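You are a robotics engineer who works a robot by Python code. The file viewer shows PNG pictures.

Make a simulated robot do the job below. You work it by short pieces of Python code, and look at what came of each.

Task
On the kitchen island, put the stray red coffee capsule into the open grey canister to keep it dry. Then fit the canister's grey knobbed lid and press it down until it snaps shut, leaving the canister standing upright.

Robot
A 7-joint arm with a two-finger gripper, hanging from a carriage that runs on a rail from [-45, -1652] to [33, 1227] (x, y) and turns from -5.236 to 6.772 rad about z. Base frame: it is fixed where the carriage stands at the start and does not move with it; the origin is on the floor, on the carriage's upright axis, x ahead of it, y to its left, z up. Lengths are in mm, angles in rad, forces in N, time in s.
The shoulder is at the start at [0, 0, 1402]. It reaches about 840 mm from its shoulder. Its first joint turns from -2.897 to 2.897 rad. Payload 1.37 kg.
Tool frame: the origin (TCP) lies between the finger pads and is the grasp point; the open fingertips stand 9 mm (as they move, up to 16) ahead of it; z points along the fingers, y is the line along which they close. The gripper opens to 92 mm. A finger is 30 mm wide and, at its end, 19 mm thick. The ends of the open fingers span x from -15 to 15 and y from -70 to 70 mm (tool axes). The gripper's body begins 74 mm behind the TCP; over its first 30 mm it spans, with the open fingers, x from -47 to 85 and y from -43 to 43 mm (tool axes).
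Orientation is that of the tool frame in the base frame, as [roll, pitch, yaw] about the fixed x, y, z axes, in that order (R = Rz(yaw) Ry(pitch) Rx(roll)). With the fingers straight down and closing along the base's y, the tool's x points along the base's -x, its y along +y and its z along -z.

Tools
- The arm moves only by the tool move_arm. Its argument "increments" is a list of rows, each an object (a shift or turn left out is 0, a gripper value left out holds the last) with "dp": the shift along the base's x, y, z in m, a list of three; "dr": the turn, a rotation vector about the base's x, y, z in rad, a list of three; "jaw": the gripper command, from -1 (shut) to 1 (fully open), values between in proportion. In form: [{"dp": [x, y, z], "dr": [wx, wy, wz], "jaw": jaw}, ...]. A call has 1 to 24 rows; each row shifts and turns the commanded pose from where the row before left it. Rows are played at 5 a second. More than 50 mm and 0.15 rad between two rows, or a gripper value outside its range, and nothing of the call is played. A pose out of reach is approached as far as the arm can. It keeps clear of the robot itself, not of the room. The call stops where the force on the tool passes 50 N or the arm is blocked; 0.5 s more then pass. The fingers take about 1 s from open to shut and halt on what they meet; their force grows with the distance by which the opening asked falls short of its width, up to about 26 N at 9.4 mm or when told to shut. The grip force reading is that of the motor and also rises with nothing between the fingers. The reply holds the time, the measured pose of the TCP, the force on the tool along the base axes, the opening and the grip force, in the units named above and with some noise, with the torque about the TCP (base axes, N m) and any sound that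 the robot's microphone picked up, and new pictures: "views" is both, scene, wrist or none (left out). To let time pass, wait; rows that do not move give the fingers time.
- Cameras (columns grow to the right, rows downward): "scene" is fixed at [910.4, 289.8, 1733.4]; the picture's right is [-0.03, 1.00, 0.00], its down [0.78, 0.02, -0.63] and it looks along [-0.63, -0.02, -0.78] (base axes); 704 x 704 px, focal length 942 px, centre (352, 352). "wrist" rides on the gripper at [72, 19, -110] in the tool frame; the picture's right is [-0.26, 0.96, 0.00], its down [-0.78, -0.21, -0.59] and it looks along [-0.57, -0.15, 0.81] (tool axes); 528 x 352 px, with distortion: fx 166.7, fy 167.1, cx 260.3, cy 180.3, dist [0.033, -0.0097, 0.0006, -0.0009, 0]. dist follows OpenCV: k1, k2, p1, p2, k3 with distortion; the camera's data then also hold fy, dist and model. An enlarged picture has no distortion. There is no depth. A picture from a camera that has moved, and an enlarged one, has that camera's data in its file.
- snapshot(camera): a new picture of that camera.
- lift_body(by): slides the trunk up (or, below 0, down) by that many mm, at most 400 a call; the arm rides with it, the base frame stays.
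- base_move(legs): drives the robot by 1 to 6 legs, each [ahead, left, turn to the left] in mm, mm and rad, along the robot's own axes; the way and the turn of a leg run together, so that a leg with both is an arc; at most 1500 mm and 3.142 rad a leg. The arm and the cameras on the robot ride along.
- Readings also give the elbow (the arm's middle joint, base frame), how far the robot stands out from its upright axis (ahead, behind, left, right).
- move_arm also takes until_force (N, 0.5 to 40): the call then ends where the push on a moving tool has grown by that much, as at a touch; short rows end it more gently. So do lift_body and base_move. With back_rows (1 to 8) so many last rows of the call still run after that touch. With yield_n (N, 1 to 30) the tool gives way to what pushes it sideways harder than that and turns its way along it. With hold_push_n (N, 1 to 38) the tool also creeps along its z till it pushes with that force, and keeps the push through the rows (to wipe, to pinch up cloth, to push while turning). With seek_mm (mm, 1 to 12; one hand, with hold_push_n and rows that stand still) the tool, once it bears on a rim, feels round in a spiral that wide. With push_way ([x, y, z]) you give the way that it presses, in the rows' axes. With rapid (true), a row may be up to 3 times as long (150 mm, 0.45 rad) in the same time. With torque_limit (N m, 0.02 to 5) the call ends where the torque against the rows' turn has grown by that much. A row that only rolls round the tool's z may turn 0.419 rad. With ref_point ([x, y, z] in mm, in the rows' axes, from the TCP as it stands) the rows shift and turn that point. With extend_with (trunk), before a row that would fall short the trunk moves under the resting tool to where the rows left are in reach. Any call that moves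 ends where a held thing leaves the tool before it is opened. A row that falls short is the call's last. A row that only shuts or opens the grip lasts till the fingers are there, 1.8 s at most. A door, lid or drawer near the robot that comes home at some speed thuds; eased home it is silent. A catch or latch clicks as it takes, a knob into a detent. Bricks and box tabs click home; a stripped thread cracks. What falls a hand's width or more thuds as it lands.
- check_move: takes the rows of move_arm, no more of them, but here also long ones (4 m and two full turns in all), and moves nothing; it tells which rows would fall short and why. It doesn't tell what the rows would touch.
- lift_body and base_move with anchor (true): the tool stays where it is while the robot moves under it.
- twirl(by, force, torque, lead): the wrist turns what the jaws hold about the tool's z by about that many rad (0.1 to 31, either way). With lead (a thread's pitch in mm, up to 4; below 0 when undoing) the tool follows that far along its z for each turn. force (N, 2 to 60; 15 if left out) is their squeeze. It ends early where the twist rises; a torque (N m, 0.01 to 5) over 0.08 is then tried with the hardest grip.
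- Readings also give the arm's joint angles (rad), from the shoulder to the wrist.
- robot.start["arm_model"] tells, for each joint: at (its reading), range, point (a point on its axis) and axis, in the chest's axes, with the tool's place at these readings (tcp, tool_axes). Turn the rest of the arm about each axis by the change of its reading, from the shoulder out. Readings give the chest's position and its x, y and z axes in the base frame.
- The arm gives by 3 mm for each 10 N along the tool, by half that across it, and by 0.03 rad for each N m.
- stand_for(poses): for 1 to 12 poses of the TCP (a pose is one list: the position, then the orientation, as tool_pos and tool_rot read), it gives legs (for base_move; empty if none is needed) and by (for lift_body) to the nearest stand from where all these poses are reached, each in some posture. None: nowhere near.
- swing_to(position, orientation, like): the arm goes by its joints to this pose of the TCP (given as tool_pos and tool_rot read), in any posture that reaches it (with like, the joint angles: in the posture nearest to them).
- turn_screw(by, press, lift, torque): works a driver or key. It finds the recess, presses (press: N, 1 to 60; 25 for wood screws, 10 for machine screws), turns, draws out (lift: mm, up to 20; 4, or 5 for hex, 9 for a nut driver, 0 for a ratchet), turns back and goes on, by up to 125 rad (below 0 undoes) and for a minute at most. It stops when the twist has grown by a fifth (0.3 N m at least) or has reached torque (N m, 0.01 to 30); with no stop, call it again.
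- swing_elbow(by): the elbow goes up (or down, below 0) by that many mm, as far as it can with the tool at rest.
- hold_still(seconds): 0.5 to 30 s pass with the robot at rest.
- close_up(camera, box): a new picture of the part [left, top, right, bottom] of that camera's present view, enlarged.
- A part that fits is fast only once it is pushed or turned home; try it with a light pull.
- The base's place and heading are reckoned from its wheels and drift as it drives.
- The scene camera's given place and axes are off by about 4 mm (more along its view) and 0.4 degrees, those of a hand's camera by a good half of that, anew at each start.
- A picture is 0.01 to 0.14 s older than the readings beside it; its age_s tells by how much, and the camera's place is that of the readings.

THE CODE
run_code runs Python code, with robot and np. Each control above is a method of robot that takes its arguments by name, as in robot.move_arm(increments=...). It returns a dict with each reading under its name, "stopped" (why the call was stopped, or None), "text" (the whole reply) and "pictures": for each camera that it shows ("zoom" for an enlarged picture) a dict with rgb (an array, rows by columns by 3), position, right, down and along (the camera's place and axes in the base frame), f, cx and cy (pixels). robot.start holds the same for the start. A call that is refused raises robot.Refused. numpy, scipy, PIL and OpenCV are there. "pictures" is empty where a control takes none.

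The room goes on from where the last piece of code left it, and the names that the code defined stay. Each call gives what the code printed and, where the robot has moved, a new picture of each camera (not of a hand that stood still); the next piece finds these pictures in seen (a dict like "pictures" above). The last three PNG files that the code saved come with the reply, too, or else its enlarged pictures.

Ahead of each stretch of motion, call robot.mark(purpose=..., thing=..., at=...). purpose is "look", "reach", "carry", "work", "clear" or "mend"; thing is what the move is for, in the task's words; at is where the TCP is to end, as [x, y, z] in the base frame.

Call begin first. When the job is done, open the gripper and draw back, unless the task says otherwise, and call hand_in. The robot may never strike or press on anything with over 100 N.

Request:
begin()

```text
The code runs in /workdir/runs/start0.
clock: 0.0
tool_pos: [351.6, 249.4, 999.9]
tool_rot: [-3.14, -0.001, 3.141]
contact_force: [0.9, 1.5, 0.0]
torque: [-0.01, 0.0, 0.03]
finger_gap: 91.8
finger_force: 0.2
joint angles: [-0.757, 0.286, 0.202, 1.52, 0.0, -2.009, 0.757]
elbow: [106.6, 104.1, 1131.8]
trunk travel left (down, up): [-601.0, 59.0]
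robot x, y, heading: [-2.3, -1.4, 0.004]
stands out: [398.0, 94.0, 345.0, 94.0]
chest position: [-0.2, 0.5, 1402.3]
chest axes: [[1.0, 0.0, 0.0], [0.0, 1.0, 0.0], [0.0, 0.0, 1.0]]
at 0 s; pictures: scene, wrist
```

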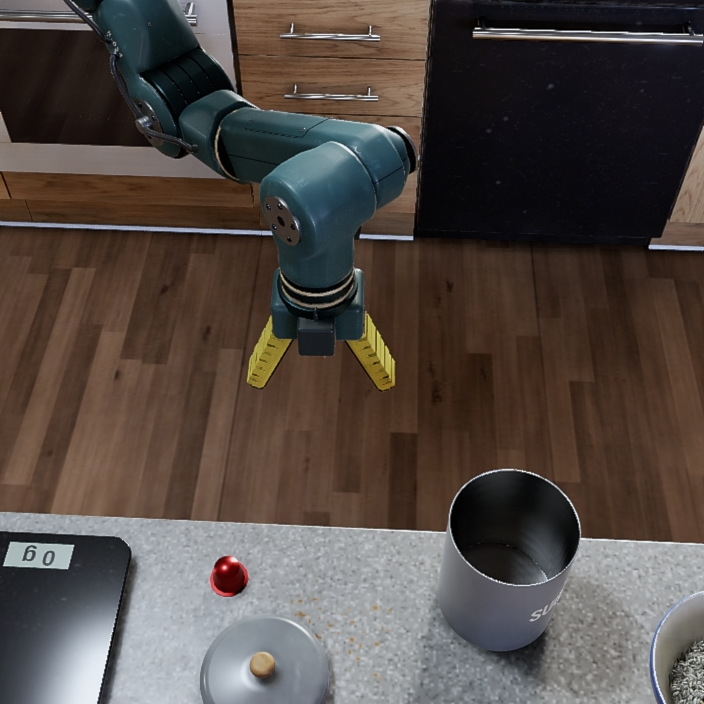

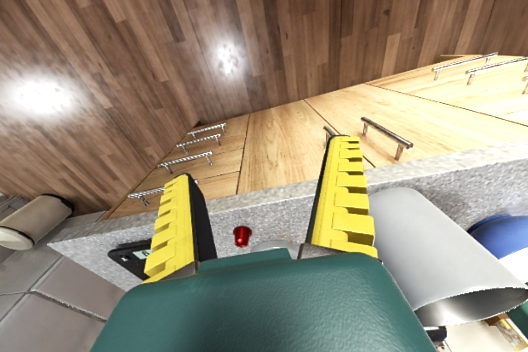

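```python
import numpy as np, cv2
from PIL import Image
s=robot.start
for k,v in s.items():
    if k not in('pictures',): print(k, v)
for k,p in s['pictures'].items():
    print(k,{a:(b if a!='rgb' else b.shape) for a,b in p.items()})
z1=robot.close_up(camera='scene',box=[170,528,346,704])
z2=robot.close_up(camera='scene',box=[410,455,620,665])
for n,z in(('z1',z1),('z2',z2)):
    p=z['pictures']['zoom']; print({a:(b if a!='rgb' else b.shape) for a,b in p.items()}); Image.fromarray(p['rgb']).save(n+'.png')
print(z1['text'])
Image.fromarray(s['pictures']['wrist']['rgb']).resize((1584,1056),Image.LANCZOS).save('w0.png')
```

```text
stopped None
text clock: 0.0
tool_pos: [351.6, 249.4, 999.9]
tool_rot: [-3.14, -0.001, 3.141]
contact_force: [0.9, 1.5, 0.0]
torque: [-0.01, 0.0, 0.03]
finger_gap: 91.8
finger_force: 0.2
joint angles: [-0.757, 0.286, 0.202, 1.52, 0.0, -2.009, 0.757]
elbow: [106.6, 104.1, 1131.8]
trunk travel left (down, up): [-601.0, 59.0]
robot x, y, heading: [-2.3, -1.4, 0.004]
stands out: [398.0, 94.0, 345.0, 94.0]
chest position: [-0.2, 0.5, 1402.3]
chest axes: [[1.0, 0.0, 0.0], [0.0, 1.0, 0.0], [0.0, 0.0, 1.0]]
clock 0.0
tool_pos [351.6, 249.4, 999.9]
tool_rot [-3.14, -0.001, 3.141]
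contact_force [0.9, 1.5, 0.0]
torque [-0.01, 0.0, 0.03]
finger_gap 91.8
finger_force 0.2
joint angles [-0.757, 0.286, 0.202, 1.52, 0.0, -2.009, 0.757]
elbow [106.6, 104.1, 1131.8]
trunk travel left (down, up) [-601.0, 59.0]
robot x, y, heading [-2.3, -1.4, 0.004]
stands out [398.0, 94.0, 345.0, 94.0]
chest position [-0.2, 0.5, 1402.3]
chest axes [[1.0, 0.0, 0.0], [0.0, 1.0, 0.0], [0.0, 0.0, 1.0]]
arm_model {'at': [-0.75765, 0.28606, 0.20159, 1.52071, 0.0, -2.00835, 0.75782], 'range': [[-2.86234, 2.86234], [-1.15192, 2.16421], [-0.45379, 1.65806], [0.03491, 2.56563], [-2.86234, 2.86234], [-2.00713, 2.00713], [-3.00197, 3.00197]], 'point': [[0.0, 0.0, 98.3], [0.0, 0.0, 0.0], [32.0, 30.2, -149.5], [107.5, 101.7, -270.8], [179.6, 170.0, -263.0], [351.4, 249.4, -179.1], [351.5, 249.4, -249.1]], 'axis': [[0.0, 0.0, -1.0], [0.6873, -0.7264, 0.0], [0.6873, -0.7264, 0.0], [0.6873, -0.7264, 0.0], [0.658, 0.6225, 0.4238], [0.6872, -0.7264, 0.0], [0.0001, 0.0, -1.0]], 'slides': [False, False, False, False, False, False, False], 'tcp': [351.5, 249.4, -402.1], 'tool_axes': [[-1.0, 0.0001, -0.0001], [0.0001, 1.0, 0.0], [0.0001, 0.0, -1.0]]}
scene {'position': array([ 910.4,  289.8, 1733.4]), 'right': array([-0.0268,  0.9996,  0.    ]), 'down': array([ 0.7796,  0.0209, -0.6259]), 'along': array([-0.6257, -0.0168, -0.7799]), 'f': 941.7, 'cx': 352.0, 'cy': 352.0, 'age_s': 0.106, 'rgb': (704, 704, 3)}
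wrist {'position': array([ 279.4,  268.6, 1110.7]), 'right': array([2.629e-01, 9.648e-01, 8.000e-04]), 'down': array([ 0.7795, -0.2128,  0.5892]), 'along': array([ 0.5686, -0.1543, -0.808 ]), 'f': 166.7, 'cx': 260.3, 'cy': 180.3, 'fy': 167.1, 'dist': array([ 0.033 , -0.0097,  0.0006, -0.0009,  0.    ]), 'model': 'radial', 'age_s': 0.107, 'rgb': (352, 528, 3)}
{'position': array([ 910.4,  289.8, 1733.4]), 'right': array([-0.0268,  0.9996,  0.    ]), 'down': array([ 0.7796,  0.0209, -0.6259]), 'along': array([-0.6257, -0.0168, -0.7799]), 'f': 3766.8, 'cx': 728.0, 'cy': -704.0, 'age_s': 0.106, 'rgb': (704, 704, 3)}
{'position': array([ 910.4,  289.8, 1733.4]), 'right': array([-0.0268,  0.9996,  0.    ]), 'down': array([ 0.7796,  0.0209, -0.6259]), 'along': array([-0.6257, -0.0168, -0.7799]), 'f': 3156.9, 'cx': -194.4, 'cy': -345.3, 'age_s': 0.106, 'rgb': (704, 704, 3)}
4.00 times; it has an f, cx and cy of its own
at 0 s; pictures: z1.png, z2.png, w0.png
```

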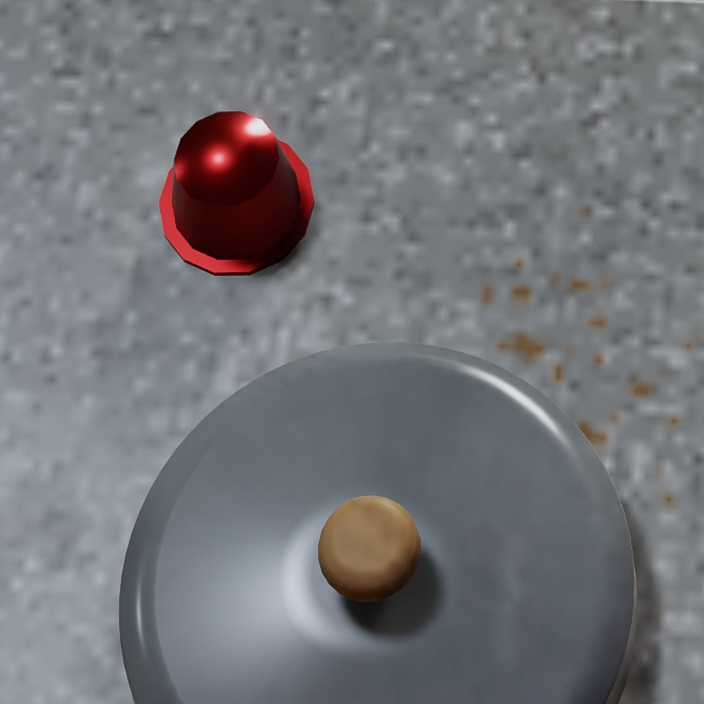

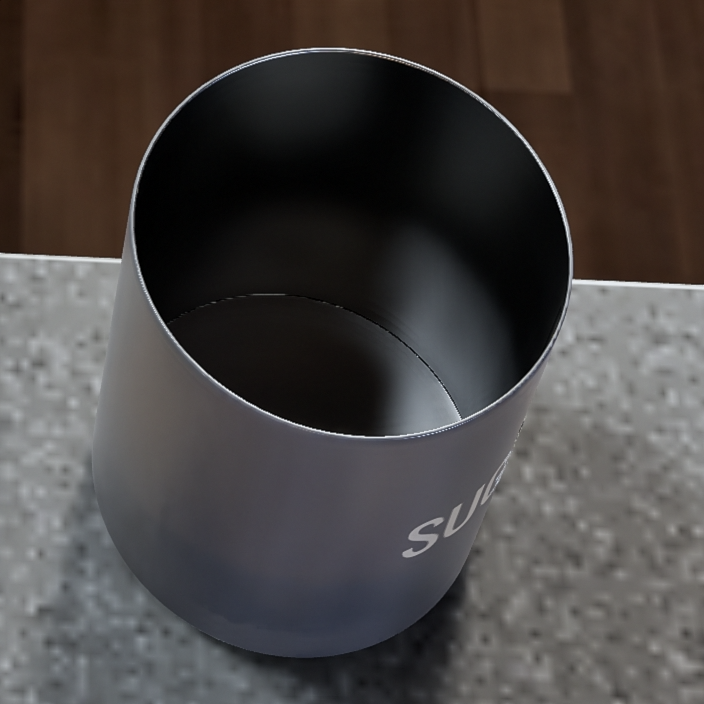

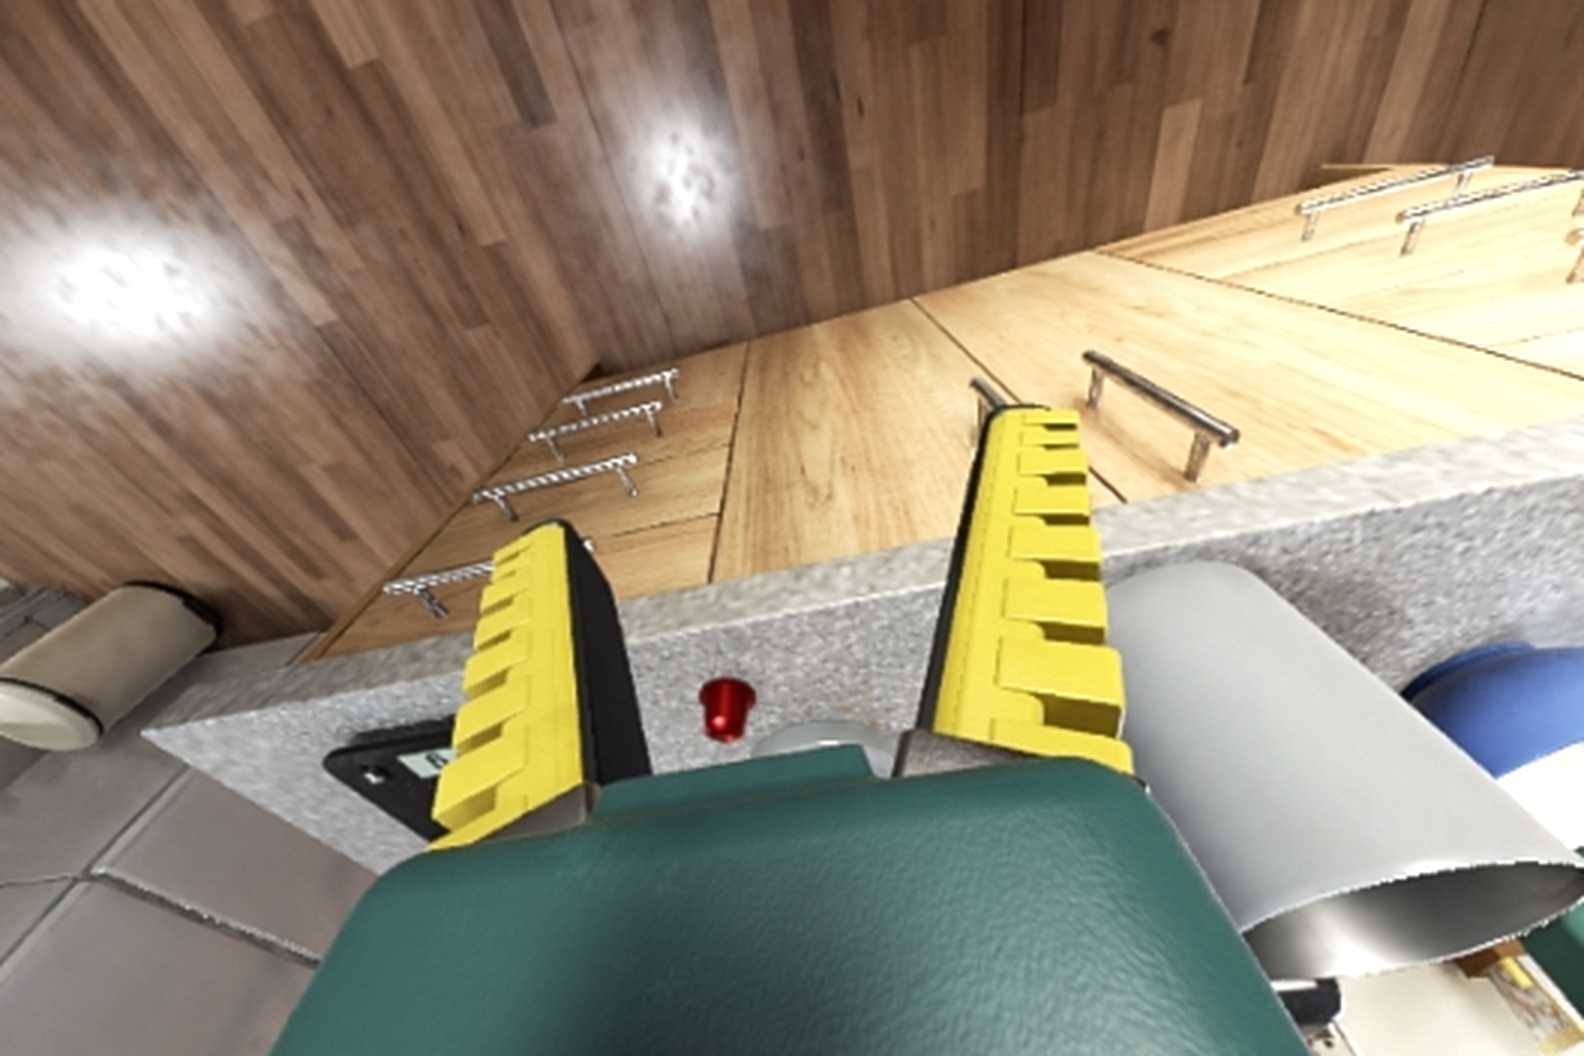

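```python
def cu(cam,box,name):
    z=robot.close_up(camera=cam,box=box); p=z['pictures']['zoom']; Image.fromarray(p['rgb']).save(name+'.png'); print(name,{a:(b if a!='rgb' else b.shape) for a,b in p.items()}); return p
Z1=z1['pictures']['zoom'];Z2=z2['pictures']['zoom']
W1=cu('wrist',[215,200,305,260],'w1')
W2=cu('wrist',[360,175,528,345],'w2')
def ray(p,u,v):
    if 'dist' in p and p['dist'] is not None:
        K=np.array([[p['f'],0,p['cx']],[0,p['fy'],p['cy']],[0,0,1]])
        x,y=cv2.undistortPointsIter(np.array([[[u,v]]],float),K,np.array(p['dist']),None,None,(3,100,1e-9))[0,0]
    else:
        x=(u-p['cx'])/p['f'];y=(v-p['cy'])/p.get('fy',p['f'])
    d=p['along']+x*p['right']+y*p['down']; return np.array(p['position'],float),d/np.linalg.norm(d)
def onz(p,u,v,z):
    o,d=ray(p,u,v); return o+d*(z-o[2])/d[2]
def tri(*rs):
    A=np.zeros((3,3));b=np.zeros(3)
    for o,d in rs:
        M=np.eye(3)-np.outer(d,d);A+=M;b+=M@o
    x=np.linalg.solve(A,b)
    return x,[np.linalg.norm(np.cross(x-o,d)) for o,d in rs]
def proj(p,X):
    X=np.atleast_2d(X)-p['position']; z=X@p['along']; x=X@p['right']/z;y=X@p['down']/z
    if 'dist' in p and p['dist'] is not None:
        k1,k2,p1,p2,k3=p['dist'];r2=x*x+y*y;k=1+k1*r2+k2*r2**2+k3*r2**3
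        x,y=x*k+2*p1*x*y+p2*(r2+2*x*x),y*k+p1*(r2+2*y*y)+2*p2*x*y
    return np.c_[p['f']*x+p['cx'],p.get('fy',p['f'])*y+p['cy']]
```

```text
w1 {'position': array([ 279.4,  268.6, 1110.7]), 'right': array([2.629e-01, 9.648e-01, 8.000e-04]), 'down': array([ 0.7795, -0.2128,  0.5892]), 'along': array([ 0.5686, -0.1543, -0.808 ]), 'f': 980.7, 'cx': 265.7, 'cy': -112.7, 'age_s': 0.107, 'rgb': (354, 528, 3)}
w2 {'position': array([ 279.4,  268.6, 1110.7]), 'right': array([2.629e-01, 9.648e-01, 8.000e-04]), 'down': array([ 0.7795, -0.2128,  0.5892]), 'along': array([ 0.5686, -0.1543, -0.808 ]), 'f': 345.4, 'cx': -48.0, 'cy': 11.2, 'age_s': 0.107, 'rgb': (354, 528, 3)}
at 0 s; pictures: w1.png, w2.png
```

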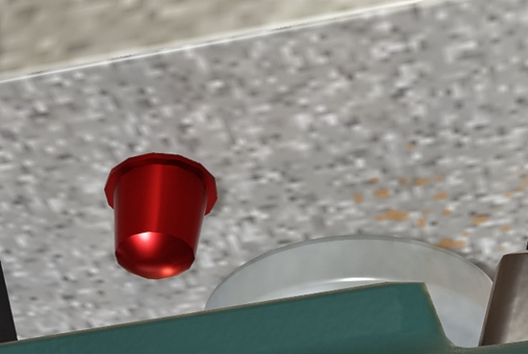

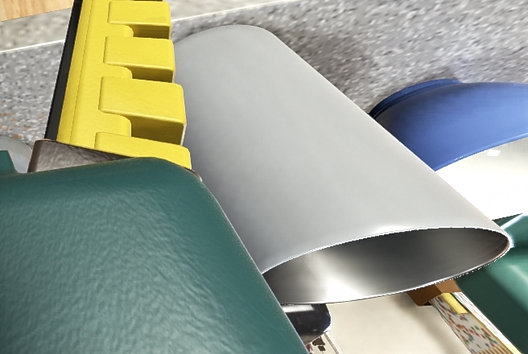

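```python
for a,b in [((527,346),(392,216)),((582,213),(410,147)),((521,293),(381,194)),((641,389),(481,219)),((486,294),(358,198)),((598,323),(440,197)),((237,204),(161,189)),((227,155),(155,252))]:
    print(tri(ray(Z1,*a),ray(W1,*b)))
from scipy.optimize import least_squares
def fitc(P):
    A=np.c_[2*P[:,0],2*P[:,1],np.ones(len(P))];b=(P[:,:2]**2).sum(1);c=np.linalg.lstsq(A,b,rcond=None)[0];r=np.sqrt(c[2]+c[0]**2+c[1]**2)
    return c[:2],r,np.hypot(P[:,0]-c[0],P[:,1]-c[1])-r
rimS=[(330,47),(132,215),(574,268),(380,438),(200,91),(500,116),(199,367),(520,387),(150,305),(430,69),(280,419)]
rimW=[(512,238),(440,227),(350,242),(280,264),(290,304),(380,296),(460,277),(500,257)]
for z in (960,980,1000,1010,1020,1030,1040):
    a=fitc(np.array([onz(Z2,*q,z) for q in rimS]));b=fitc(np.array([onz(W2,*q,z) for q in rimW]))
    print(z,a[0],a[1],np.abs(a[2]).max(),'|',b[0],b[1],np.abs(b[2]).max())
```

```text
(array([560.29096232, 235.04722474, 912.21723851]), [np.float64(0.5852519656460683), np.float64(0.5852519656460717)])
(array([527.36516351, 246.5093316 , 912.10662194]), [np.float64(1.1581927068838405), np.float64(1.1581927068839701)])
(array([547.65770225, 233.37342713, 912.36894275]), [np.float64(1.0541905411812513), np.float64(1.0541905411812171)])
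(array([569.75712616, 262.39793918, 912.21406081]), [np.float64(1.4835519301137559), np.float64(1.4835519301139206)])
(array([548.06382793, 225.49629368, 912.14086728]), [np.float64(1.2441704641284945), np.float64(1.2441704641284304)])
(array([554.35951228, 251.52216391, 912.29134463]), [np.float64(1.111530353827938), np.float64(1.1115303538279362)])
(array([527.25786616, 165.21170279, 911.6665488 ]), [np.float64(0.8398121373742934), np.float64(0.8398121373743379)])
(array([526.38425709, 165.4564179 , 935.29200045]), [np.float64(1.0905002500471834), np.float64(1.0905002500471828)])
960 [489.5790173  427.96509026] 59.733774194759 0.6277663743520776 | [893.38343677 622.51371563] 123.89152973815234 4.583567923575799
980 [500.46138044 424.39216318] 58.18906837125931 0.6115324365638273 | [811.89923813 575.54441031] 107.4493890960583 3.9752642840751236
1000 [511.34374358 420.8192361 ] 56.644362547759805 0.5952984987751861 | [730.41503948 528.57510498] 91.00724845396357 3.366960644572032
1010 [516.78492515 419.03277256] 55.87200963600939 0.5871815298814127 | [689.67294016 505.09045232] 82.78617813291437 3.0628088248177647
1020 [522.22610672 417.24630901] 55.0996567242584 0.5790645609884209 | [648.93084084 481.60579965] 74.56510781185796 2.758657005054019
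1030 [527.6672883  415.45984547] 54.327303812507104 0.5709475920956706 | [608.18874152 458.12114699] 66.34403749081137 2.4545051853002136
1040 [533.10846987 413.67338193] 53.554950900758456 0.5628306232005329 | [567.4466422  434.63649433] 58.12296716975626 2.15035336553526
at 0 s; pictures: none, as the robot has not moved
```

```python
for z in (1044,1046,1047,1048,1050):
    a=fitc(np.array([onz(Z2,*q,z) for q in rimS]));b=fitc(np.array([onz(W2,*q,z) for q in rimW]))
    print(z,a[0],a[1],np.abs(a[2]).max(),'|',b[0],b[1],np.abs(b[2]).max())
base=[(95,490),(120,556),(170,612),(230,645),(305,657),(380,644),(430,613),(460,575)]
print('base',fitc(np.array([onz(Z2,*q,914) for q in base])))
lid=[(120,610),(134,700),(150,495),(220,405),(300,357),(390,341),(480,359),(560,410),(620,500),(636,590),(620,700)]
for z in (915,920,925,930,935): print('lid',z,fitc(np.array([onz(Z1,*q,z) for q in lid])))
kn=[(318,549),(421,547),(370,495),(369,601)]
for z in (935,940,945,950,955,960,965): print('knob',z,fitc(np.array([onz(Z1,*q,z) for q in kn])))
fl=[(160,204),(164,233),(185,260),(215,273),(250,273),(283,258),(306,232),(314,201),(307,169),(288,144)]
print('flange',fitc(np.array([onz(Z1,*q,913) for q in fl])))
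print(onz(Z1,175,160,936),onz(Z1,279,158,936),onz(Z1,173,205,913),onz(Z1,299,205,913))
K1=cu('scene',[225,630,299,704],'k1')
K2=cu('scene',[230,250,410,410],'k2')
```

```text
1044 [535.28494249 412.95879652] 53.246009736061204 0.5595838356405451 | [551.14980247 425.24263326] 54.83453904133421 2.0286926376287155
1046 [536.37317881 412.60150381] 53.0915391537111 0.5579604418614394 | [543.00138261 420.54570273] 53.19032497712381 1.9678622736761824
1047 [536.91729697 412.42285745] 53.014303862533176 0.5571487449744765 | [538.92717267 418.19723746] 52.368217945017804 1.9374470916994113
1048 [537.46141512 412.2442111 ] 52.9370685713645 0.5563370480796976 | [534.85296274 415.8487722 ] 51.54611091291631 1.9070319097267472
1050 [538.54965144 411.88691839] 52.78259798900515 0.5547136543096514 | [526.70454288 411.15184167] 49.901896848701526 1.8462015457691834
base (array([537.01911441, 412.32671056]), np.float64(53.59869286721009), array([-0.15055192,  0.09461295,  0.20872958,  0.07550148, -0.40148178,
        0.02909927,  0.1636431 , -0.02207313]))
lid 915 (array([618.18215217, 205.77290604]), np.float64(56.63494232492129), array([-0.29355308, -0.24399338, -0.33430389,  0.24668302,  0.73216587,
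        0.52923862, -0.17371893, -0.61257985, -0.66651922, -0.58016112,
        1.35992595]))
lid 920 (array([619.96745183, 206.28626806]), np.float64(56.288932168974824), array([-0.29175963, -0.24250271, -0.33226146,  0.24517592,  0.72769272,
        0.52600525, -0.17265759, -0.60883731, -0.66244713, -0.57661664,
        1.35161751]))
lid 925 (array([621.75275148, 206.79963007]), np.float64(55.94292201303339), array([-0.28996617, -0.24101203, -0.33021904,  0.24366881,  0.72321956,
        0.52277188, -0.17159626, -0.60509476, -0.65837505, -0.57307215,
        1.34330907]))
lid 930 (array([623.53805114, 207.31299208]), np.float64(55.59691185709015), array([-0.28817271, -0.23952136, -0.32817661,  0.2421617 ,  0.71874641,
        0.5195385 , -0.17053493, -0.60135222, -0.65430296, -0.56952767,
        1.33500062]))
lid 935 (array([625.3233508 , 207.82635409]), np.float64(55.25090170114789), array([-0.28637926, -0.23803069, -0.32613419,  0.2406546 ,  0.71427326,
        0.51630513, -0.1694736 , -0.59760967, -0.65023087, -0.56598318,
        1.32669218]))
knob 935 (array([616.10595367, 204.95016572]), np.float64(11.28438169590625), array([-0.24608106, -0.24599737,  0.23866378,  0.24291177]))
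knob 940 (array([617.94897751, 205.48153993]), np.float64(11.213712972844691), array([-0.24453997, -0.24445681,  0.23716914,  0.24139053]))
knob 945 (array([619.79200135, 206.01291414]), np.float64(11.14304424981996), array([-0.24299888, -0.24291625,  0.2356745 ,  0.23986929]))
knob 950 (array([621.63502519, 206.54428836]), np.float64(11.072375526755883), array([-0.24145779, -0.24137568,  0.23417986,  0.23834805]))
knob 955 (array([623.47804902, 207.07566257]), np.float64(11.001706803738331), array([-0.2399167 , -0.23983512,  0.23268523,  0.23682681]))
knob 960 (array([625.32107286, 207.60703678]), np.float64(10.93103808068601), array([-0.23837562, -0.23829455,  0.23119059,  0.23530557]))
knob 965 (array([627.1640967 , 208.13841099]), np.float64(10.860369357628048), array([-0.23683453, -0.23675399,  0.22969595,  0.23378433]))
flange (array([527.16460512, 164.59666879]), np.float64(18.086476335195993), array([-0.04182698,  0.0545671 , -0.01407756, -0.11177544,  0.03883454,
        0.10395949,  0.12436456, -0.14092999, -0.24667443,  0.22863282]))
[527.9208834  152.71583481 936.        ] [526.7864803  176.49652953 936.        ] [528.26954654 149.64694289 913.        ] [527.47953026 179.113371   913.        ]
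k1 {'position': array([ 910.4,  289.8, 1733.4]), 'right': array([-0.0268,  0.9996,  0.    ]), 'down': array([ 0.7796,  0.0209, -0.6259]), 'along': array([-0.6257, -0.0168, -0.7799]), 'f': 8958.8, 'cx': 1208.2, 'cy': -2644.8, 'age_s': 0.106, 'rgb': (704, 704, 3)}
k2 {'position': array([ 910.4,  289.8, 1733.4]), 'right': array([-0.0268,  0.9996,  0.    ]), 'down': array([ 0.7796,  0.0209, -0.6259]), 'along': array([-0.6257, -0.0168, -0.7799]), 'f': 3683.1, 'cx': 477.2, 'cy': 438.0, 'age_s': 0.106, 'rgb': (704, 704, 3)}
at 0 s; pictures: k1.png, k2.png
```

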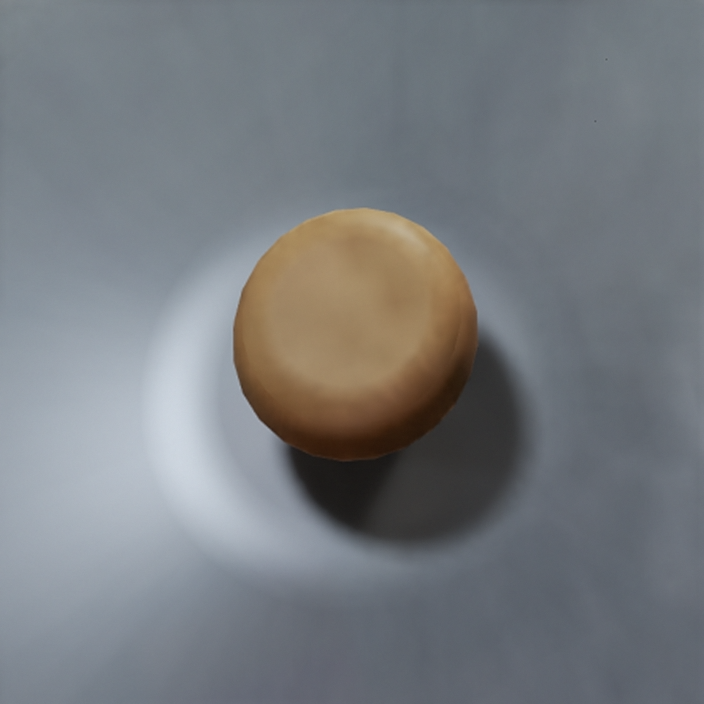

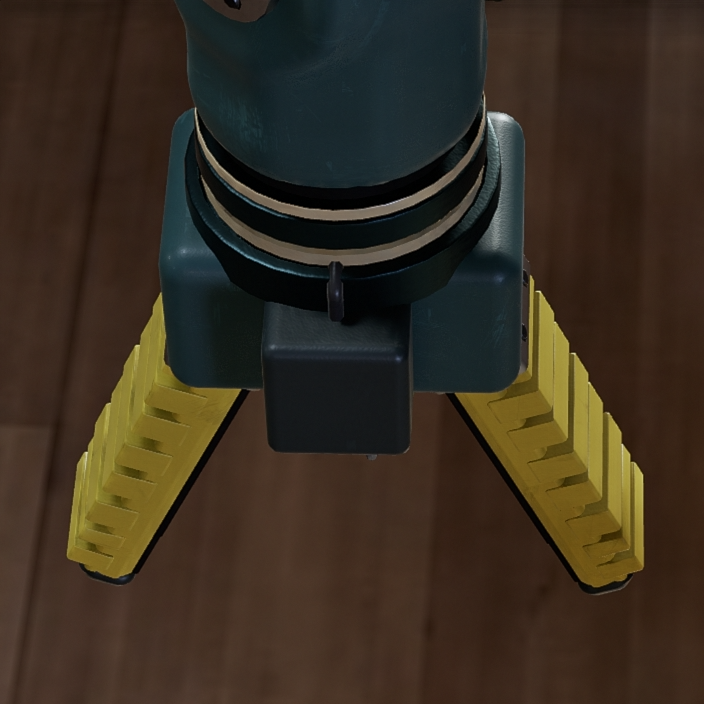

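```python
from scipy.spatial.transform import Rotation as Rot
p0=np.array(s['tool_pos'])
pts=[(527,165,985),(527,165,933),(527,200,1090),(537,413,1100),(537,413,980),(537,413,1090),(621,206,1060),(621,206,945),(621,230,1110),(537,413,1115),(537,413,1070),(537,413,1150)]
rows=[];q=p0
for p in pts:
    p=np.array(p,float);rows.append({'dp':list((p-q)/1000)});q=p
r=robot.check_move(increments=rows);print(r['text'])
print(robot.stand_for(poses=[list(p)+[np.pi,0,np.pi] for p in pts])['text'])
```

```text
would fall short: row 4, 5, 6, 7, 8, 9, 10, 11, 12 (row 4: the arm is stretched; short by 118.0 mm and 0.0 rad; no clear posture reaches the last pose from here; it does with the tool turned by [0.367, -0.367, 0.0] rad about the base axes; with extend_with the robot looks for a place from which the rows are in reach)
legs: None
by: None
at 0 s; pictures: scene, wrist
```

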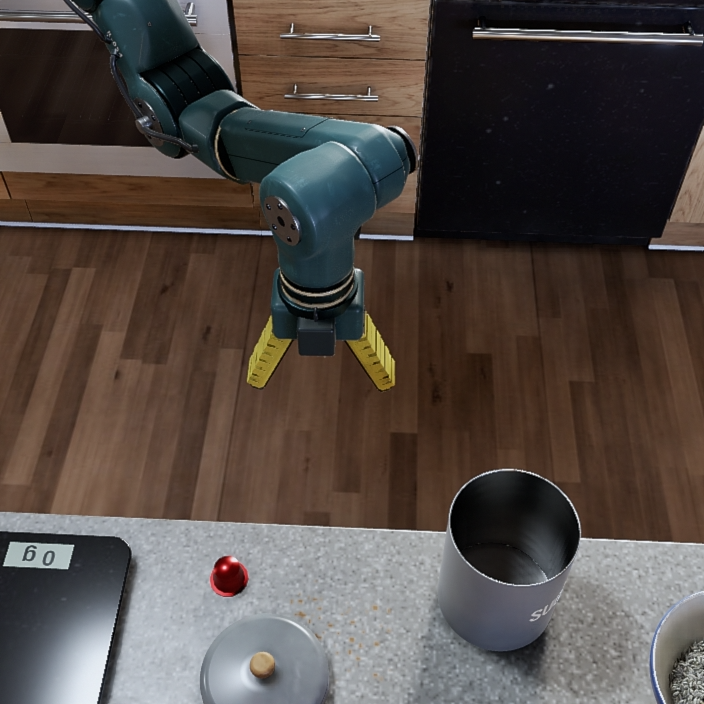

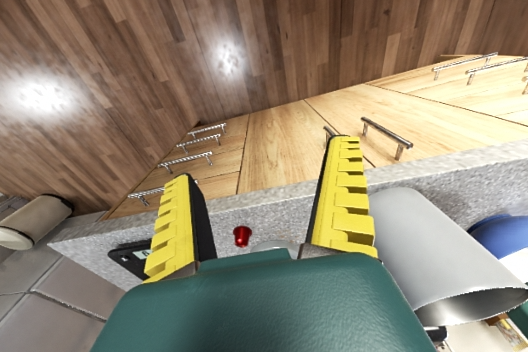

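```python
am=s['arm_model'];at=np.array(am['at']);rg=np.array(am['range']);PT=np.array(am['point']);AX=np.array(am['axis']);AX/=np.linalg.norm(AX,axis=1)[:,None]
def fk(q):
    R=np.eye(3);t=np.zeros(3);js=[]
    for i in range(7):
        js.append(R@PT[i]+t)
        Ri=Rot.from_rotvec(AX[i]*(q[i]-at[i])).as_matrix()
        t=t+R@(PT[i]-Ri@PT[i]);R=R@Ri
    return R@np.array(am['tcp'])+t,R@np.array(am['tool_axes']).T,np.array(js)
R0=np.diag([-1.,1,-1])
def Rt(tilt,yaw=0): return Rot.from_rotvec([0,0,yaw]).as_matrix()@Rot.from_rotvec([0,-tilt,0]).as_matrix()@R0
def ik(p,R,chest,q0=None):
    q0=np.clip(at if q0 is None else q0,rg[:,0]+1e-3,rg[:,1]-1e-3)
    def f(q):
        a,B,_=fk(q);return np.r_[a+chest-p,300*Rot.from_matrix(B@R.T).as_rotvec(),0.05*(q-q0)]
    r=least_squares(f,q0,bounds=(rg[:,0],rg[:,1]),max_nfev=60);return r.x,np.linalg.norm(r.fun[:6])
print(Rt(0.2)[:,2])
np.set_printoptions(precision=2,suppress=True,linewidth=160)
for by,dz in((260,-100),(260,-150),(260,-200)):
  ch=np.array([6.8,by,1402+dz])
  for tl in (0.1,0.17,0.25):
    print('stand',by,dz,'tilt',tl)
    for p,t in (((527,165,933),0),((537,413,1100),0),((537,413,980),0),((621,206,945),tl),((621,230,1080),tl),((537,413,1125),tl),((537,413,1070),tl)):
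        q,e=ik(np.array(p,float),Rt(t),ch);print('  ',p,q,round(e,1),fk(q)[2][3]+ch)
```

```text
[ 0.19866933  0.         -0.98006658]
stand 260 -100 tilt 0.1
   (527, 165, 933) [ 0.07  0.71  0.09  1.09  0.   -1.88 -0.07] 0.0 [ 243.63  244.31 1099.75]
   (537, 413, 1100) [-0.39  0.82  0.76  0.43  0.   -2.01  0.39] 0.0 [ 256.16  362.67 1231.66]
   (537, 413, 980) [-0.39  0.85  0.08  0.99  0.   -1.93  0.39] 0.0 [ 250.19  360.22 1134.42]
   (621, 206, 945) [-0.01  1.23 -0.16  0.48 -0.   -1.46  0.01] 0.0 [ 307.31  263.25 1206.1 ]
   (621, 230, 1080) [-0.05  1.23 -0.01  0.72 -0.01 -1.84  0.05] 0.0 [ 311.72  275.7  1229.34]
   (537, 413, 1125) [-0.41  0.74  0.87  0.49 -0.04 -2.01  0.39] 0.0 [ 244.79  362.47 1227.97]
   (537, 413, 1070) [-0.41  0.69  0.6   0.81 -0.04 -2.01  0.39] 0.0 [ 244.79  362.47 1172.97]
stand 260 -100 tilt 0.17
   (527, 165, 933) [ 0.07  0.71  0.09  1.09  0.   -1.88 -0.07] 0.0 [ 243.63  244.31 1099.75]
   (537, 413, 1100) [-0.39  0.82  0.76  0.43  0.   -2.01  0.39] 0.0 [ 256.16  362.67 1231.66]
   (537, 413, 980) [-0.39  0.85  0.08  0.99  0.   -1.93  0.39] 0.0 [ 250.19  360.22 1134.42]
   (621, 206, 945) [-0.01  1.03 -0.06  0.72 -0.   -1.52  0.01] 0.0 [ 289.21  263.13 1163.38]
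   (621, 230, 1080) [-0.05  1.11  0.06  0.85 -0.01 -1.85  0.05] 0.0 [ 303.21  275.67 1203.93]
   (537, 413, 1125) [-0.42  0.67  0.86  0.64 -0.08 -2.01  0.38] 0.0 [ 238.49  362.98 1207.25]
   (537, 413, 1070) [-0.42  0.66  0.52  0.98 -0.08 -2.01  0.38] 0.0 [ 238.49  362.98 1152.25]
stand 260 -100 tilt 0.25
   (527, 165, 933) [ 0.07  0.71  0.09  1.09  0.   -1.88 -0.07] 0.0 [ 243.63  244.31 1099.75]
   (537, 413, 1100) [-0.39  0.82  0.76  0.43  0.   -2.01  0.39] 0.0 [ 256.16  362.67 1231.66]
   (537, 413, 980) [-0.39  0.85  0.08  0.99  0.   -1.93  0.39] 0.0 [ 250.19  360.22 1134.42]
   (621, 206, 945) [-0.01  0.9  -0.    0.88 -0.   -1.53  0.01] 0.0 [ 272.84  263.05 1135.71]
   (621, 230, 1080) [-0.05  1.    0.11  0.98 -0.01 -1.84  0.05] 0.0 [ 293.16  275.61 1180.9 ]
   (537, 413, 1125) [-0.43  0.61  0.79  0.83 -0.11 -2.01  0.37] 0.0 [ 232.99  364.31 1183.04]
   (537, 413, 1070) [-0.43  0.68  0.33  1.23 -0.11 -2.01  0.37] 0.0 [ 232.99  364.31 1128.04]
stand 260 -150 tilt 0.1
   (527, 165, 933) [ 0.07  0.71  0.21  1.09  0.   -2.   -0.07] 0.0 [ 252.33  243.73 1065.96]
   (537, 413, 1100) [-0.39  0.95  0.86  0.2   0.   -2.01  0.39] 0.0 [ 256.16  362.67 1231.66]
   (537, 413, 980) [-0.39  0.82  0.32  0.87  0.   -2.01  0.39] 0.0 [ 256.16  362.67 1111.66]
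   (621, 206, 945) [-0.01  1.17 -0.08  0.65 -0.   -1.64  0.01] 0.0 [ 305.08  263.22 1151.5 ]
   (621, 230, 1080) [-0.05  1.33 -0.01  0.69 -0.01 -1.91  0.05] 0.0 [ 317.39  275.99 1209.95]
   (537, 413, 1125) [-0.41  0.87  0.98  0.25 -0.04 -2.01  0.39] 0.0 [ 244.79  362.47 1227.97]
   (537, 413, 1070) [-0.41  0.73  0.86  0.51 -0.04 -2.01  0.39] 0.0 [ 244.79  362.47 1172.97]
stand 260 -150 tilt 0.17
   (527, 165, 933) [ 0.07  0.71  0.21  1.09  0.   -2.   -0.07] 0.0 [ 252.33  243.73 1065.96]
   (537, 413, 1100) [-0.39  0.95  0.86  0.2   0.   -2.01  0.39] 0.0 [ 256.16  362.67 1231.66]
   (537, 413, 980) [-0.39  0.82  0.32  0.87  0.   -2.01  0.39] 0.0 [ 256.16  362.67 1111.66]
   (621, 206, 945) [-0.01  1.03  0.    0.8  -0.   -1.67  0.01] 0.0 [ 292.31  263.17 1122.19]
   (621, 230, 1080) [-0.05  1.2   0.07  0.83 -0.01 -1.93  0.05] 0.0 [ 311.15  276.09 1183.45]
   (537, 413, 1125) [-0.42  0.77  1.01  0.38 -0.08 -2.01  0.38] 0.0 [ 238.49  362.98 1207.25]
   (537, 413, 1070) [-0.42  0.66  0.84  0.67 -0.08 -2.01  0.38] 0.0 [ 238.49  362.98 1152.25]
stand 260 -150 tilt 0.25
   (527, 165, 933) [ 0.07  0.71  0.21  1.09  0.   -2.   -0.07] 0.0 [ 252.33  243.73 1065.96]
   (537, 413, 1100) [-0.39  0.95  0.86  0.2   0.   -2.01  0.39] 0.0 [ 256.16  362.67 1231.66]
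   (537, 413, 980) [-0.39  0.82  0.32  0.87  0.   -2.01  0.39] 0.0 [ 256.16  362.67 1111.66]
   (621, 206, 945) [-0.01  0.92  0.05  0.94 -0.   -1.66  0.01] 0.0 [ 278.72  263.11 1097.47]
   (621, 230, 1080) [-0.05  1.09  0.13  0.95 -0.01 -1.92  0.05] 0.0 [ 303.23  276.16 1159.69]
   (537, 413, 1125) [-0.43  0.68  1.    0.56 -0.11 -2.01  0.37] 0.0 [ 232.99  364.31 1183.04]
   (537, 413, 1070) [-0.43  0.61  0.76  0.86 -0.11 -2.01  0.37] 0.0 [ 232.99  364.31 1128.04]
stand 260 -200 tilt 0.1
   (527, 165, 933) [ 0.07  0.59  0.71  0.71  0.   -2.01 -0.07] 0.0 [ 252.75  243.7  1064.66]
   (537, 413, 1100) [-0.39  1.14  0.84  0.03 -0.   -2.01  0.39] 2.0 [ 257.39  363.15 1230.07]
   (537, 413, 980) [-0.39  0.79  0.68  0.54  0.   -2.01  0.39] 0.0 [ 256.16  362.67 1111.66]
   (621, 206, 945) [-0.01  1.2  -0.03  0.7  -0.   -1.76  0.01] 0.0 [ 309.08  263.27 1116.24]
   (621, 230, 1080) [-0.05  1.47 -0.04  0.61 -0.01 -1.94  0.05] 0.0 [ 320.69  276.16 1200.47]
   (537, 413, 1125) [-0.41  1.06  0.98  0.06 -0.04 -2.01  0.39] 0.0 [ 244.79  362.47 1227.97]
   (537, 413, 1070) [-0.41  0.85  0.98  0.27 -0.04 -2.01  0.39] 0.0 [ 244.79  362.47 1172.97]
stand 260 -200 tilt 0.17
   (527, 165, 933) [ 0.07  0.59  0.71  0.71  0.   -2.01 -0.07] 0.0 [ 252.75  243.7  1064.66]
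   (537, 413, 1100) [-0.39  1.14  0.84  0.03 -0.   -2.01  0.39] 2.0 [ 257.39  363.15 1230.07]
   (537, 413, 980) [-0.39  0.79  0.68  0.54  0.   -2.01  0.39] 0.0 [ 256.16  362.67 1111.66]
   (621, 206, 945) [-0.01  1.08  0.03  0.84 -0.   -1.78  0.01] 0.0 [ 299.    263.24 1089.6 ]
   (621, 230, 1080) [-0.05  1.33  0.05  0.76 -0.01 -1.98  0.05] 0.0 [ 317.38  276.42 1169.96]
   (537, 413, 1125) [-0.42  0.94  1.05  0.16 -0.08 -2.01  0.38] 0.0 [ 238.49  362.98 1207.25]
   (537, 413, 1070) [-0.42  0.76  1.    0.4  -0.08 -2.01  0.38] 0.0 [ 238.49  362.98 1152.25]
stand 260 -200 tilt 0.25
   (527, 165, 933) [ 0.07  0.59  0.71  0.71  0.   -2.01 -0.07] 0.0 [ 252.75  243.7  1064.66]
   (537, 413, 1100) [-0.39  1.14  0.84  0.03 -0.   -2.01  0.39] 2.0 [ 257.39  363.15 1230.07]
   (537, 413, 980) [-0.39  0.79  0.68  0.54  0.   -2.01  0.39] 0.0 [ 256.16  362.67 1111.66]
   (621, 206, 945) [-0.01  0.96  0.09  0.97 -0.   -1.77  0.01] 0.0 [ 287.54  263.21 1066.11]
   (621, 230, 1080) [-0.05  1.21  0.12  0.9  -0.01 -1.98  0.05] 0.0 [ 311.89  276.63 1144.33]
   (537, 413, 1125) [-0.43  0.83  1.09  0.32 -0.11 -2.01  0.37] 0.0 [ 232.99  364.31 1183.04]
   (537, 413, 1070) [-0.43  0.67  0.99  0.58 -0.11 -2.01  0.37] 0.0 [ 232.99  364.31 1128.04]
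at 0 s; pictures: none, as the robot has not moved
```

```python
from scipy.interpolate import make_interp_spline
last=s
def Rof(r): return Rot.from_euler('xyz',r['tool_rot']).as_matrix()
def jaw(g): return float(np.clip(g/46-1,-1,1))
def chaikin(P,n=3):
    P=np.array(P,float)
    for _ in range(n):
        if len(P)<3: break
        Q=[P[0]]
        for a,b in zip(P[:-1],P[1:]): Q+= [0.75*a+0.25*b,0.25*a+0.75*b]
        Q.append(P[-1]);P=np.array(Q)
    return P
def mkrows(way,n,R=None,g=None,g0=None,start=None):
    st=last if start is None else start
    P=chaikin([st['tool_pos']]+list(way));L=np.r_[0,np.cumsum(np.linalg.norm(np.diff(P,axis=0),axis=1))]
    t=np.linspace(0,1,n+1);u=0.35*t+0.65*(0.5-0.5*np.cos(np.pi*t))
    X=np.c_[[np.interp(u*L[-1],L,P[:,i]) for i in range(3)]].T
    w=np.zeros(3) if R is None else Rot.from_matrix(R@Rof(st).T).as_rotvec()
    rows=[]
    for i in range(n):
        r={'dp':[float(v) for v in (X[i+1]-X[i])/1000]}
        if R is not None: r['dr']=[float(v) for v in w*(u[i+1]-u[i])]
        if g is not None: r['jaw']=jaw(g)
        rows.append(r)
    return rows,X
def go(rows,**k):
    global last
    last=robot.move_arm(increments=rows,**k);print(last['text']);return last
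rows,X=mkrows([(480,180,1000),(527,165,978)],7,g=52)
print(robot.check_move(increments=rows)['text'])
robot.mark(purpose='reach',thing='red coffee capsule',at=[527,165,935])
go(rows,views='both')
A_w=last['pictures']['wrist'];A=last
A1=cu('wrist',[195,80,345,180],'a1')
A2=cu('scene',[140,440,340,640],'a2')
```

```text
every row is in reach
clock: 1.9
tool_pos: [527.3, 164.0, 978.6]
tool_rot: [3.141, -0.003, -3.141]
contact_force: [0.2, 0.3, -0.3]
torque: [0.02, 0.04, 0.02]
finger_gap: 52.6
finger_force: 1.6
joint angles: [-0.41, 0.853, -0.019, 0.789, 0.002, -1.628, 0.41]
elbow: [232.8, 102.9, 1221.4]
joints allow a turn about the tool's z of: [2.443, -3.316]
trunk travel left (down, up): [-601.0, 59.0]
robot x, y, heading: [-2.3, -1.4, 0.004]
stands out: [574.0, 94.0, 262.0, 94.0]
chest position: [-0.3, 0.5, 1402.3]
chest axes: [[1.0, 0.0, -0.0001], [0.0, 1.0, 0.0], [0.0001, 0.0, 1.0]]
a1 {'position': array([ 456.3,  183.1, 1089.4]), 'right': array([ 0.26,  0.96, -0.  ]), 'down': array([ 0.78, -0.21,  0.59]), 'along': array([ 0.57, -0.15, -0.81]), 'f': 590.5, 'cx': 229.9, 'cy': 353.2, 'age_s': 0.111, 'rgb': (354, 528, 3)}
a2 {'position': array([ 910.4,  289.8, 1733.4]), 'right': array([-0.03,  1.  ,  0.  ]), 'down': array([ 0.78,  0.02, -0.63]), 'along': array([-0.63, -0.02, -0.78]), 'f': 3314.8, 'cx': 746.2, 'cy': -309.8, 'age_s': 0.11, 'rgb': (704, 704, 3)}
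at 2 s; pictures: scene, wrist, a1.png, a2.png
```

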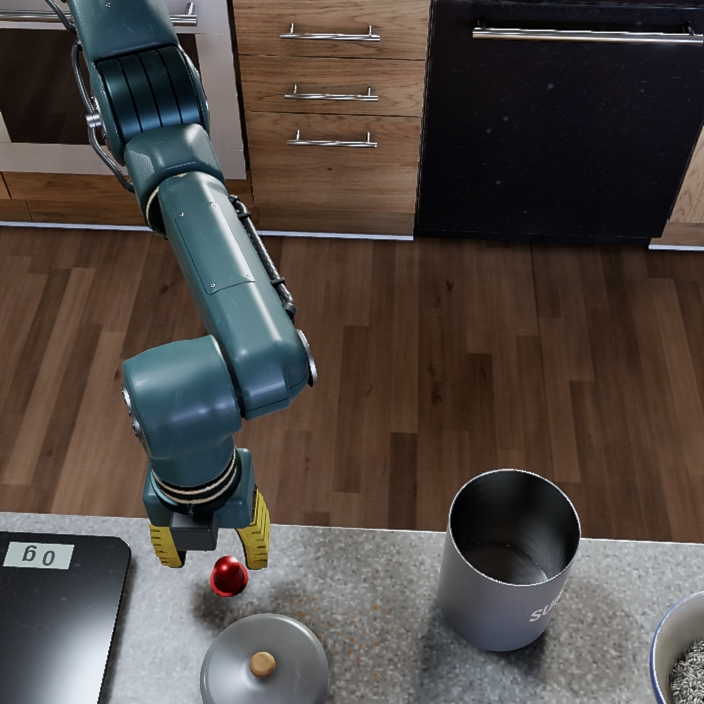

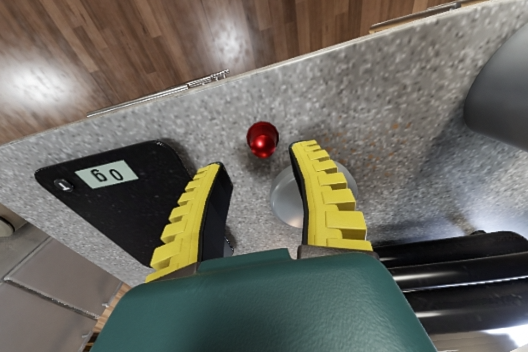

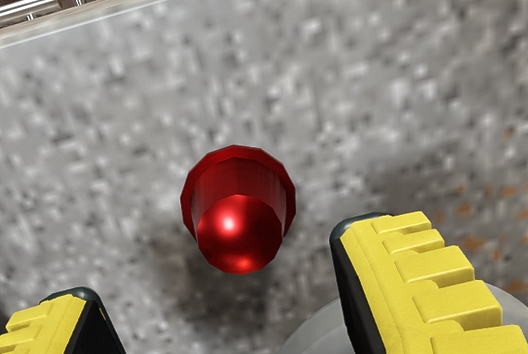

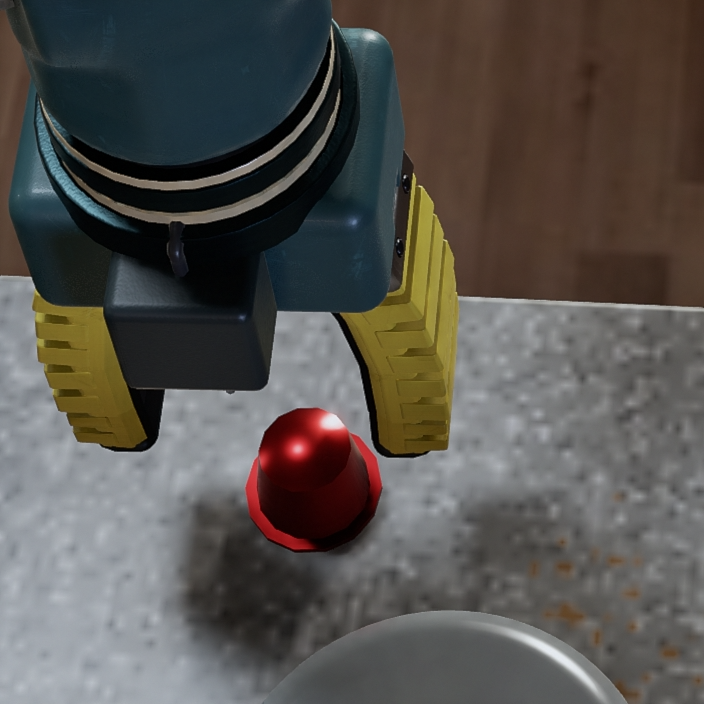

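```python
flA=[(180,200),(188,172),(207,152),(234,145),(261,148),(283,164),(296,189),(296,214),(185,224)]
for z in (910,913,916): print(z,fitc(np.array([onz(A1,*q,z) for q in flA])))
print(tri(ray(A1,238,201),ray(W1,161,189)),tri(ray(A1,238,201),ray(Z1,237,204)))
for a,b,c in [((582,213),(410,147),(508,135)),((521,293),(381,194),(481,189)),((486,294),(358,198),(460,190))]:
    print(tri(ray(Z1,*a),ray(A1,*c)),tri(ray(W1,*b),ray(A1,*c)))
A3=cu('wrist',[255,140,405,240],'a3')
A4=cu('wrist',[340,150,528,352],'a4')
```

```text
910 (array([525.91, 166.75]), np.float64(18.609281431934544), array([-0.08,  0.01,  0.29, -0.2 ,  0.06, -0.14, -0.05,  0.15, -0.05]))
913 (array([524.75, 167.03]), np.float64(18.298089434742177), array([-0.08,  0.01,  0.29, -0.2 ,  0.06, -0.14, -0.05,  0.15, -0.05]))
916 (array([523.58, 167.3 ]), np.float64(17.986897437553363), array([-0.08,  0.01,  0.28, -0.19,  0.06, -0.14, -0.05,  0.15, -0.05]))
(array([523.27, 167.48, 914.7 ]), [np.float64(0.233664686533716), np.float64(0.23366468653377861)]) (array([525.61, 165.34, 908.74]), [np.float64(1.3893336377768437), np.float64(1.3893336377768852)])
(array([526.25, 246.83, 911.73]), [np.float64(1.712829090030031), np.float64(1.712829090030116)]) (array([524.81, 247.76, 913.98]), [np.float64(0.1489914760681337), np.float64(0.14899147606800087)])
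(array([543.57, 236.67, 908.45]), [np.float64(5.110654970510487), np.float64(5.110654970510393)]) (array([534.95, 236.54, 922.17]), [np.float64(0.5939086541055103), np.float64(0.5939086541053284)])
(array([543.11, 229.58, 907.13]), [np.float64(6.251175467550969), np.float64(6.251175467550975)]) (array([532.6 , 229.86, 924.13]), [np.float64(0.8306377374220284), np.float64(0.8306377374219498)])
a3 {'position': array([ 456.3,  183.1, 1089.4]), 'right': array([ 0.26,  0.96, -0.  ]), 'down': array([ 0.78, -0.21,  0.59]), 'along': array([ 0.57, -0.15, -0.81]), 'f': 593.9, 'cx': 19.9, 'cy': 143.0, 'age_s': 0.111, 'rgb': (354, 528, 3)}
a4 {'position': array([ 456.3,  183.1, 1089.4]), 'right': array([ 0.26,  0.96, -0.  ]), 'down': array([ 0.78, -0.21,  0.59]), 'along': array([ 0.57, -0.15, -0.81]), 'f': 290.2, 'cx': 44.1, 'cy': 52.3, 'age_s': 0.111, 'rgb': (354, 528, 3)}
at 2 s; pictures: a3.png, a4.png
```

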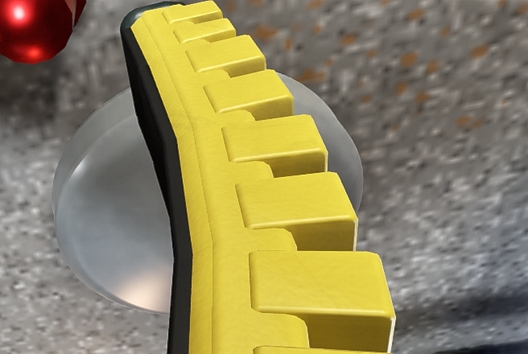

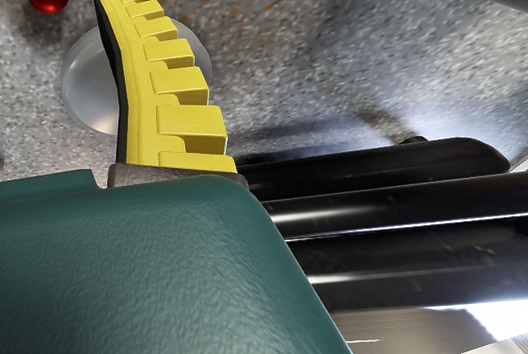

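```python
print('appliance feet',onz(A4,415,138,913),onz(A4,252,155,913))
rows,X=mkrows([(524.8,166,960),(524.8,166.3,936)],4)
rows+=[{'jaw':jaw(20)},{}]
robot.mark(purpose='reach',thing='red coffee capsule',at=[525,166,936])
go(rows,views='both')
B=last
B1=cu('wrist',[195,110,345,210],'b1')
B2=cu('scene',[140,460,340,660],'b2')
```

```text
appliance feet [769.36 463.87 913.  ] [757.73 318.   913.  ]
clock: 4.0
tool_pos: [524.1, 166.8, 934.9]
tool_rot: [3.141, -0.001, -3.141]
contact_force: [-0.4, 0.4, -0.9]
mean force: [-0.19, 0.27, 0.51]
torque: [0.01, 0.02, -0.01]
finger_gap: 21.9
finger_force: 4.3
joint angles: [-0.417, 0.93, -0.106, 0.623, 0.0, -1.447, 0.417]
elbow: [240.5, 106.0, 1227.3]
joints allow a turn about the tool's z of: [2.443, -3.316]
trunk travel left (down, up): [-601.0, 59.0]
robot x, y, heading: [-2.3, -1.4, 0.004]
stands out: [572.0, 94.0, 266.0, 94.0]
chest position: [-0.2, 0.5, 1402.3]
chest axes: [[1.0, 0.0, 0.0], [0.0, 1.0, 0.0], [0.0, 0.0, 1.0]]
b1 {'position': array([ 453.3,  186.5, 1046.2]), 'right': array([0.26, 0.97, 0.  ]), 'down': array([ 0.78, -0.21,  0.59]), 'along': array([ 0.57, -0.15, -0.81]), 'f': 590.5, 'cx': 229.9, 'cy': 248.3, 'age_s': 0.099, 'rgb': (354, 528, 3)}
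b2 {'position': array([ 910.4,  289.8, 1733.4]), 'right': array([-0.03,  1.  ,  0.  ]), 'down': array([ 0.78,  0.02, -0.63]), 'along': array([-0.63, -0.02, -0.78]), 'f': 3314.8, 'cx': 746.2, 'cy': -380.2, 'age_s': 0.098, 'rgb': (704, 704, 3)}
at 4 s; pictures: scene, wrist, b1.png, b2.png
```

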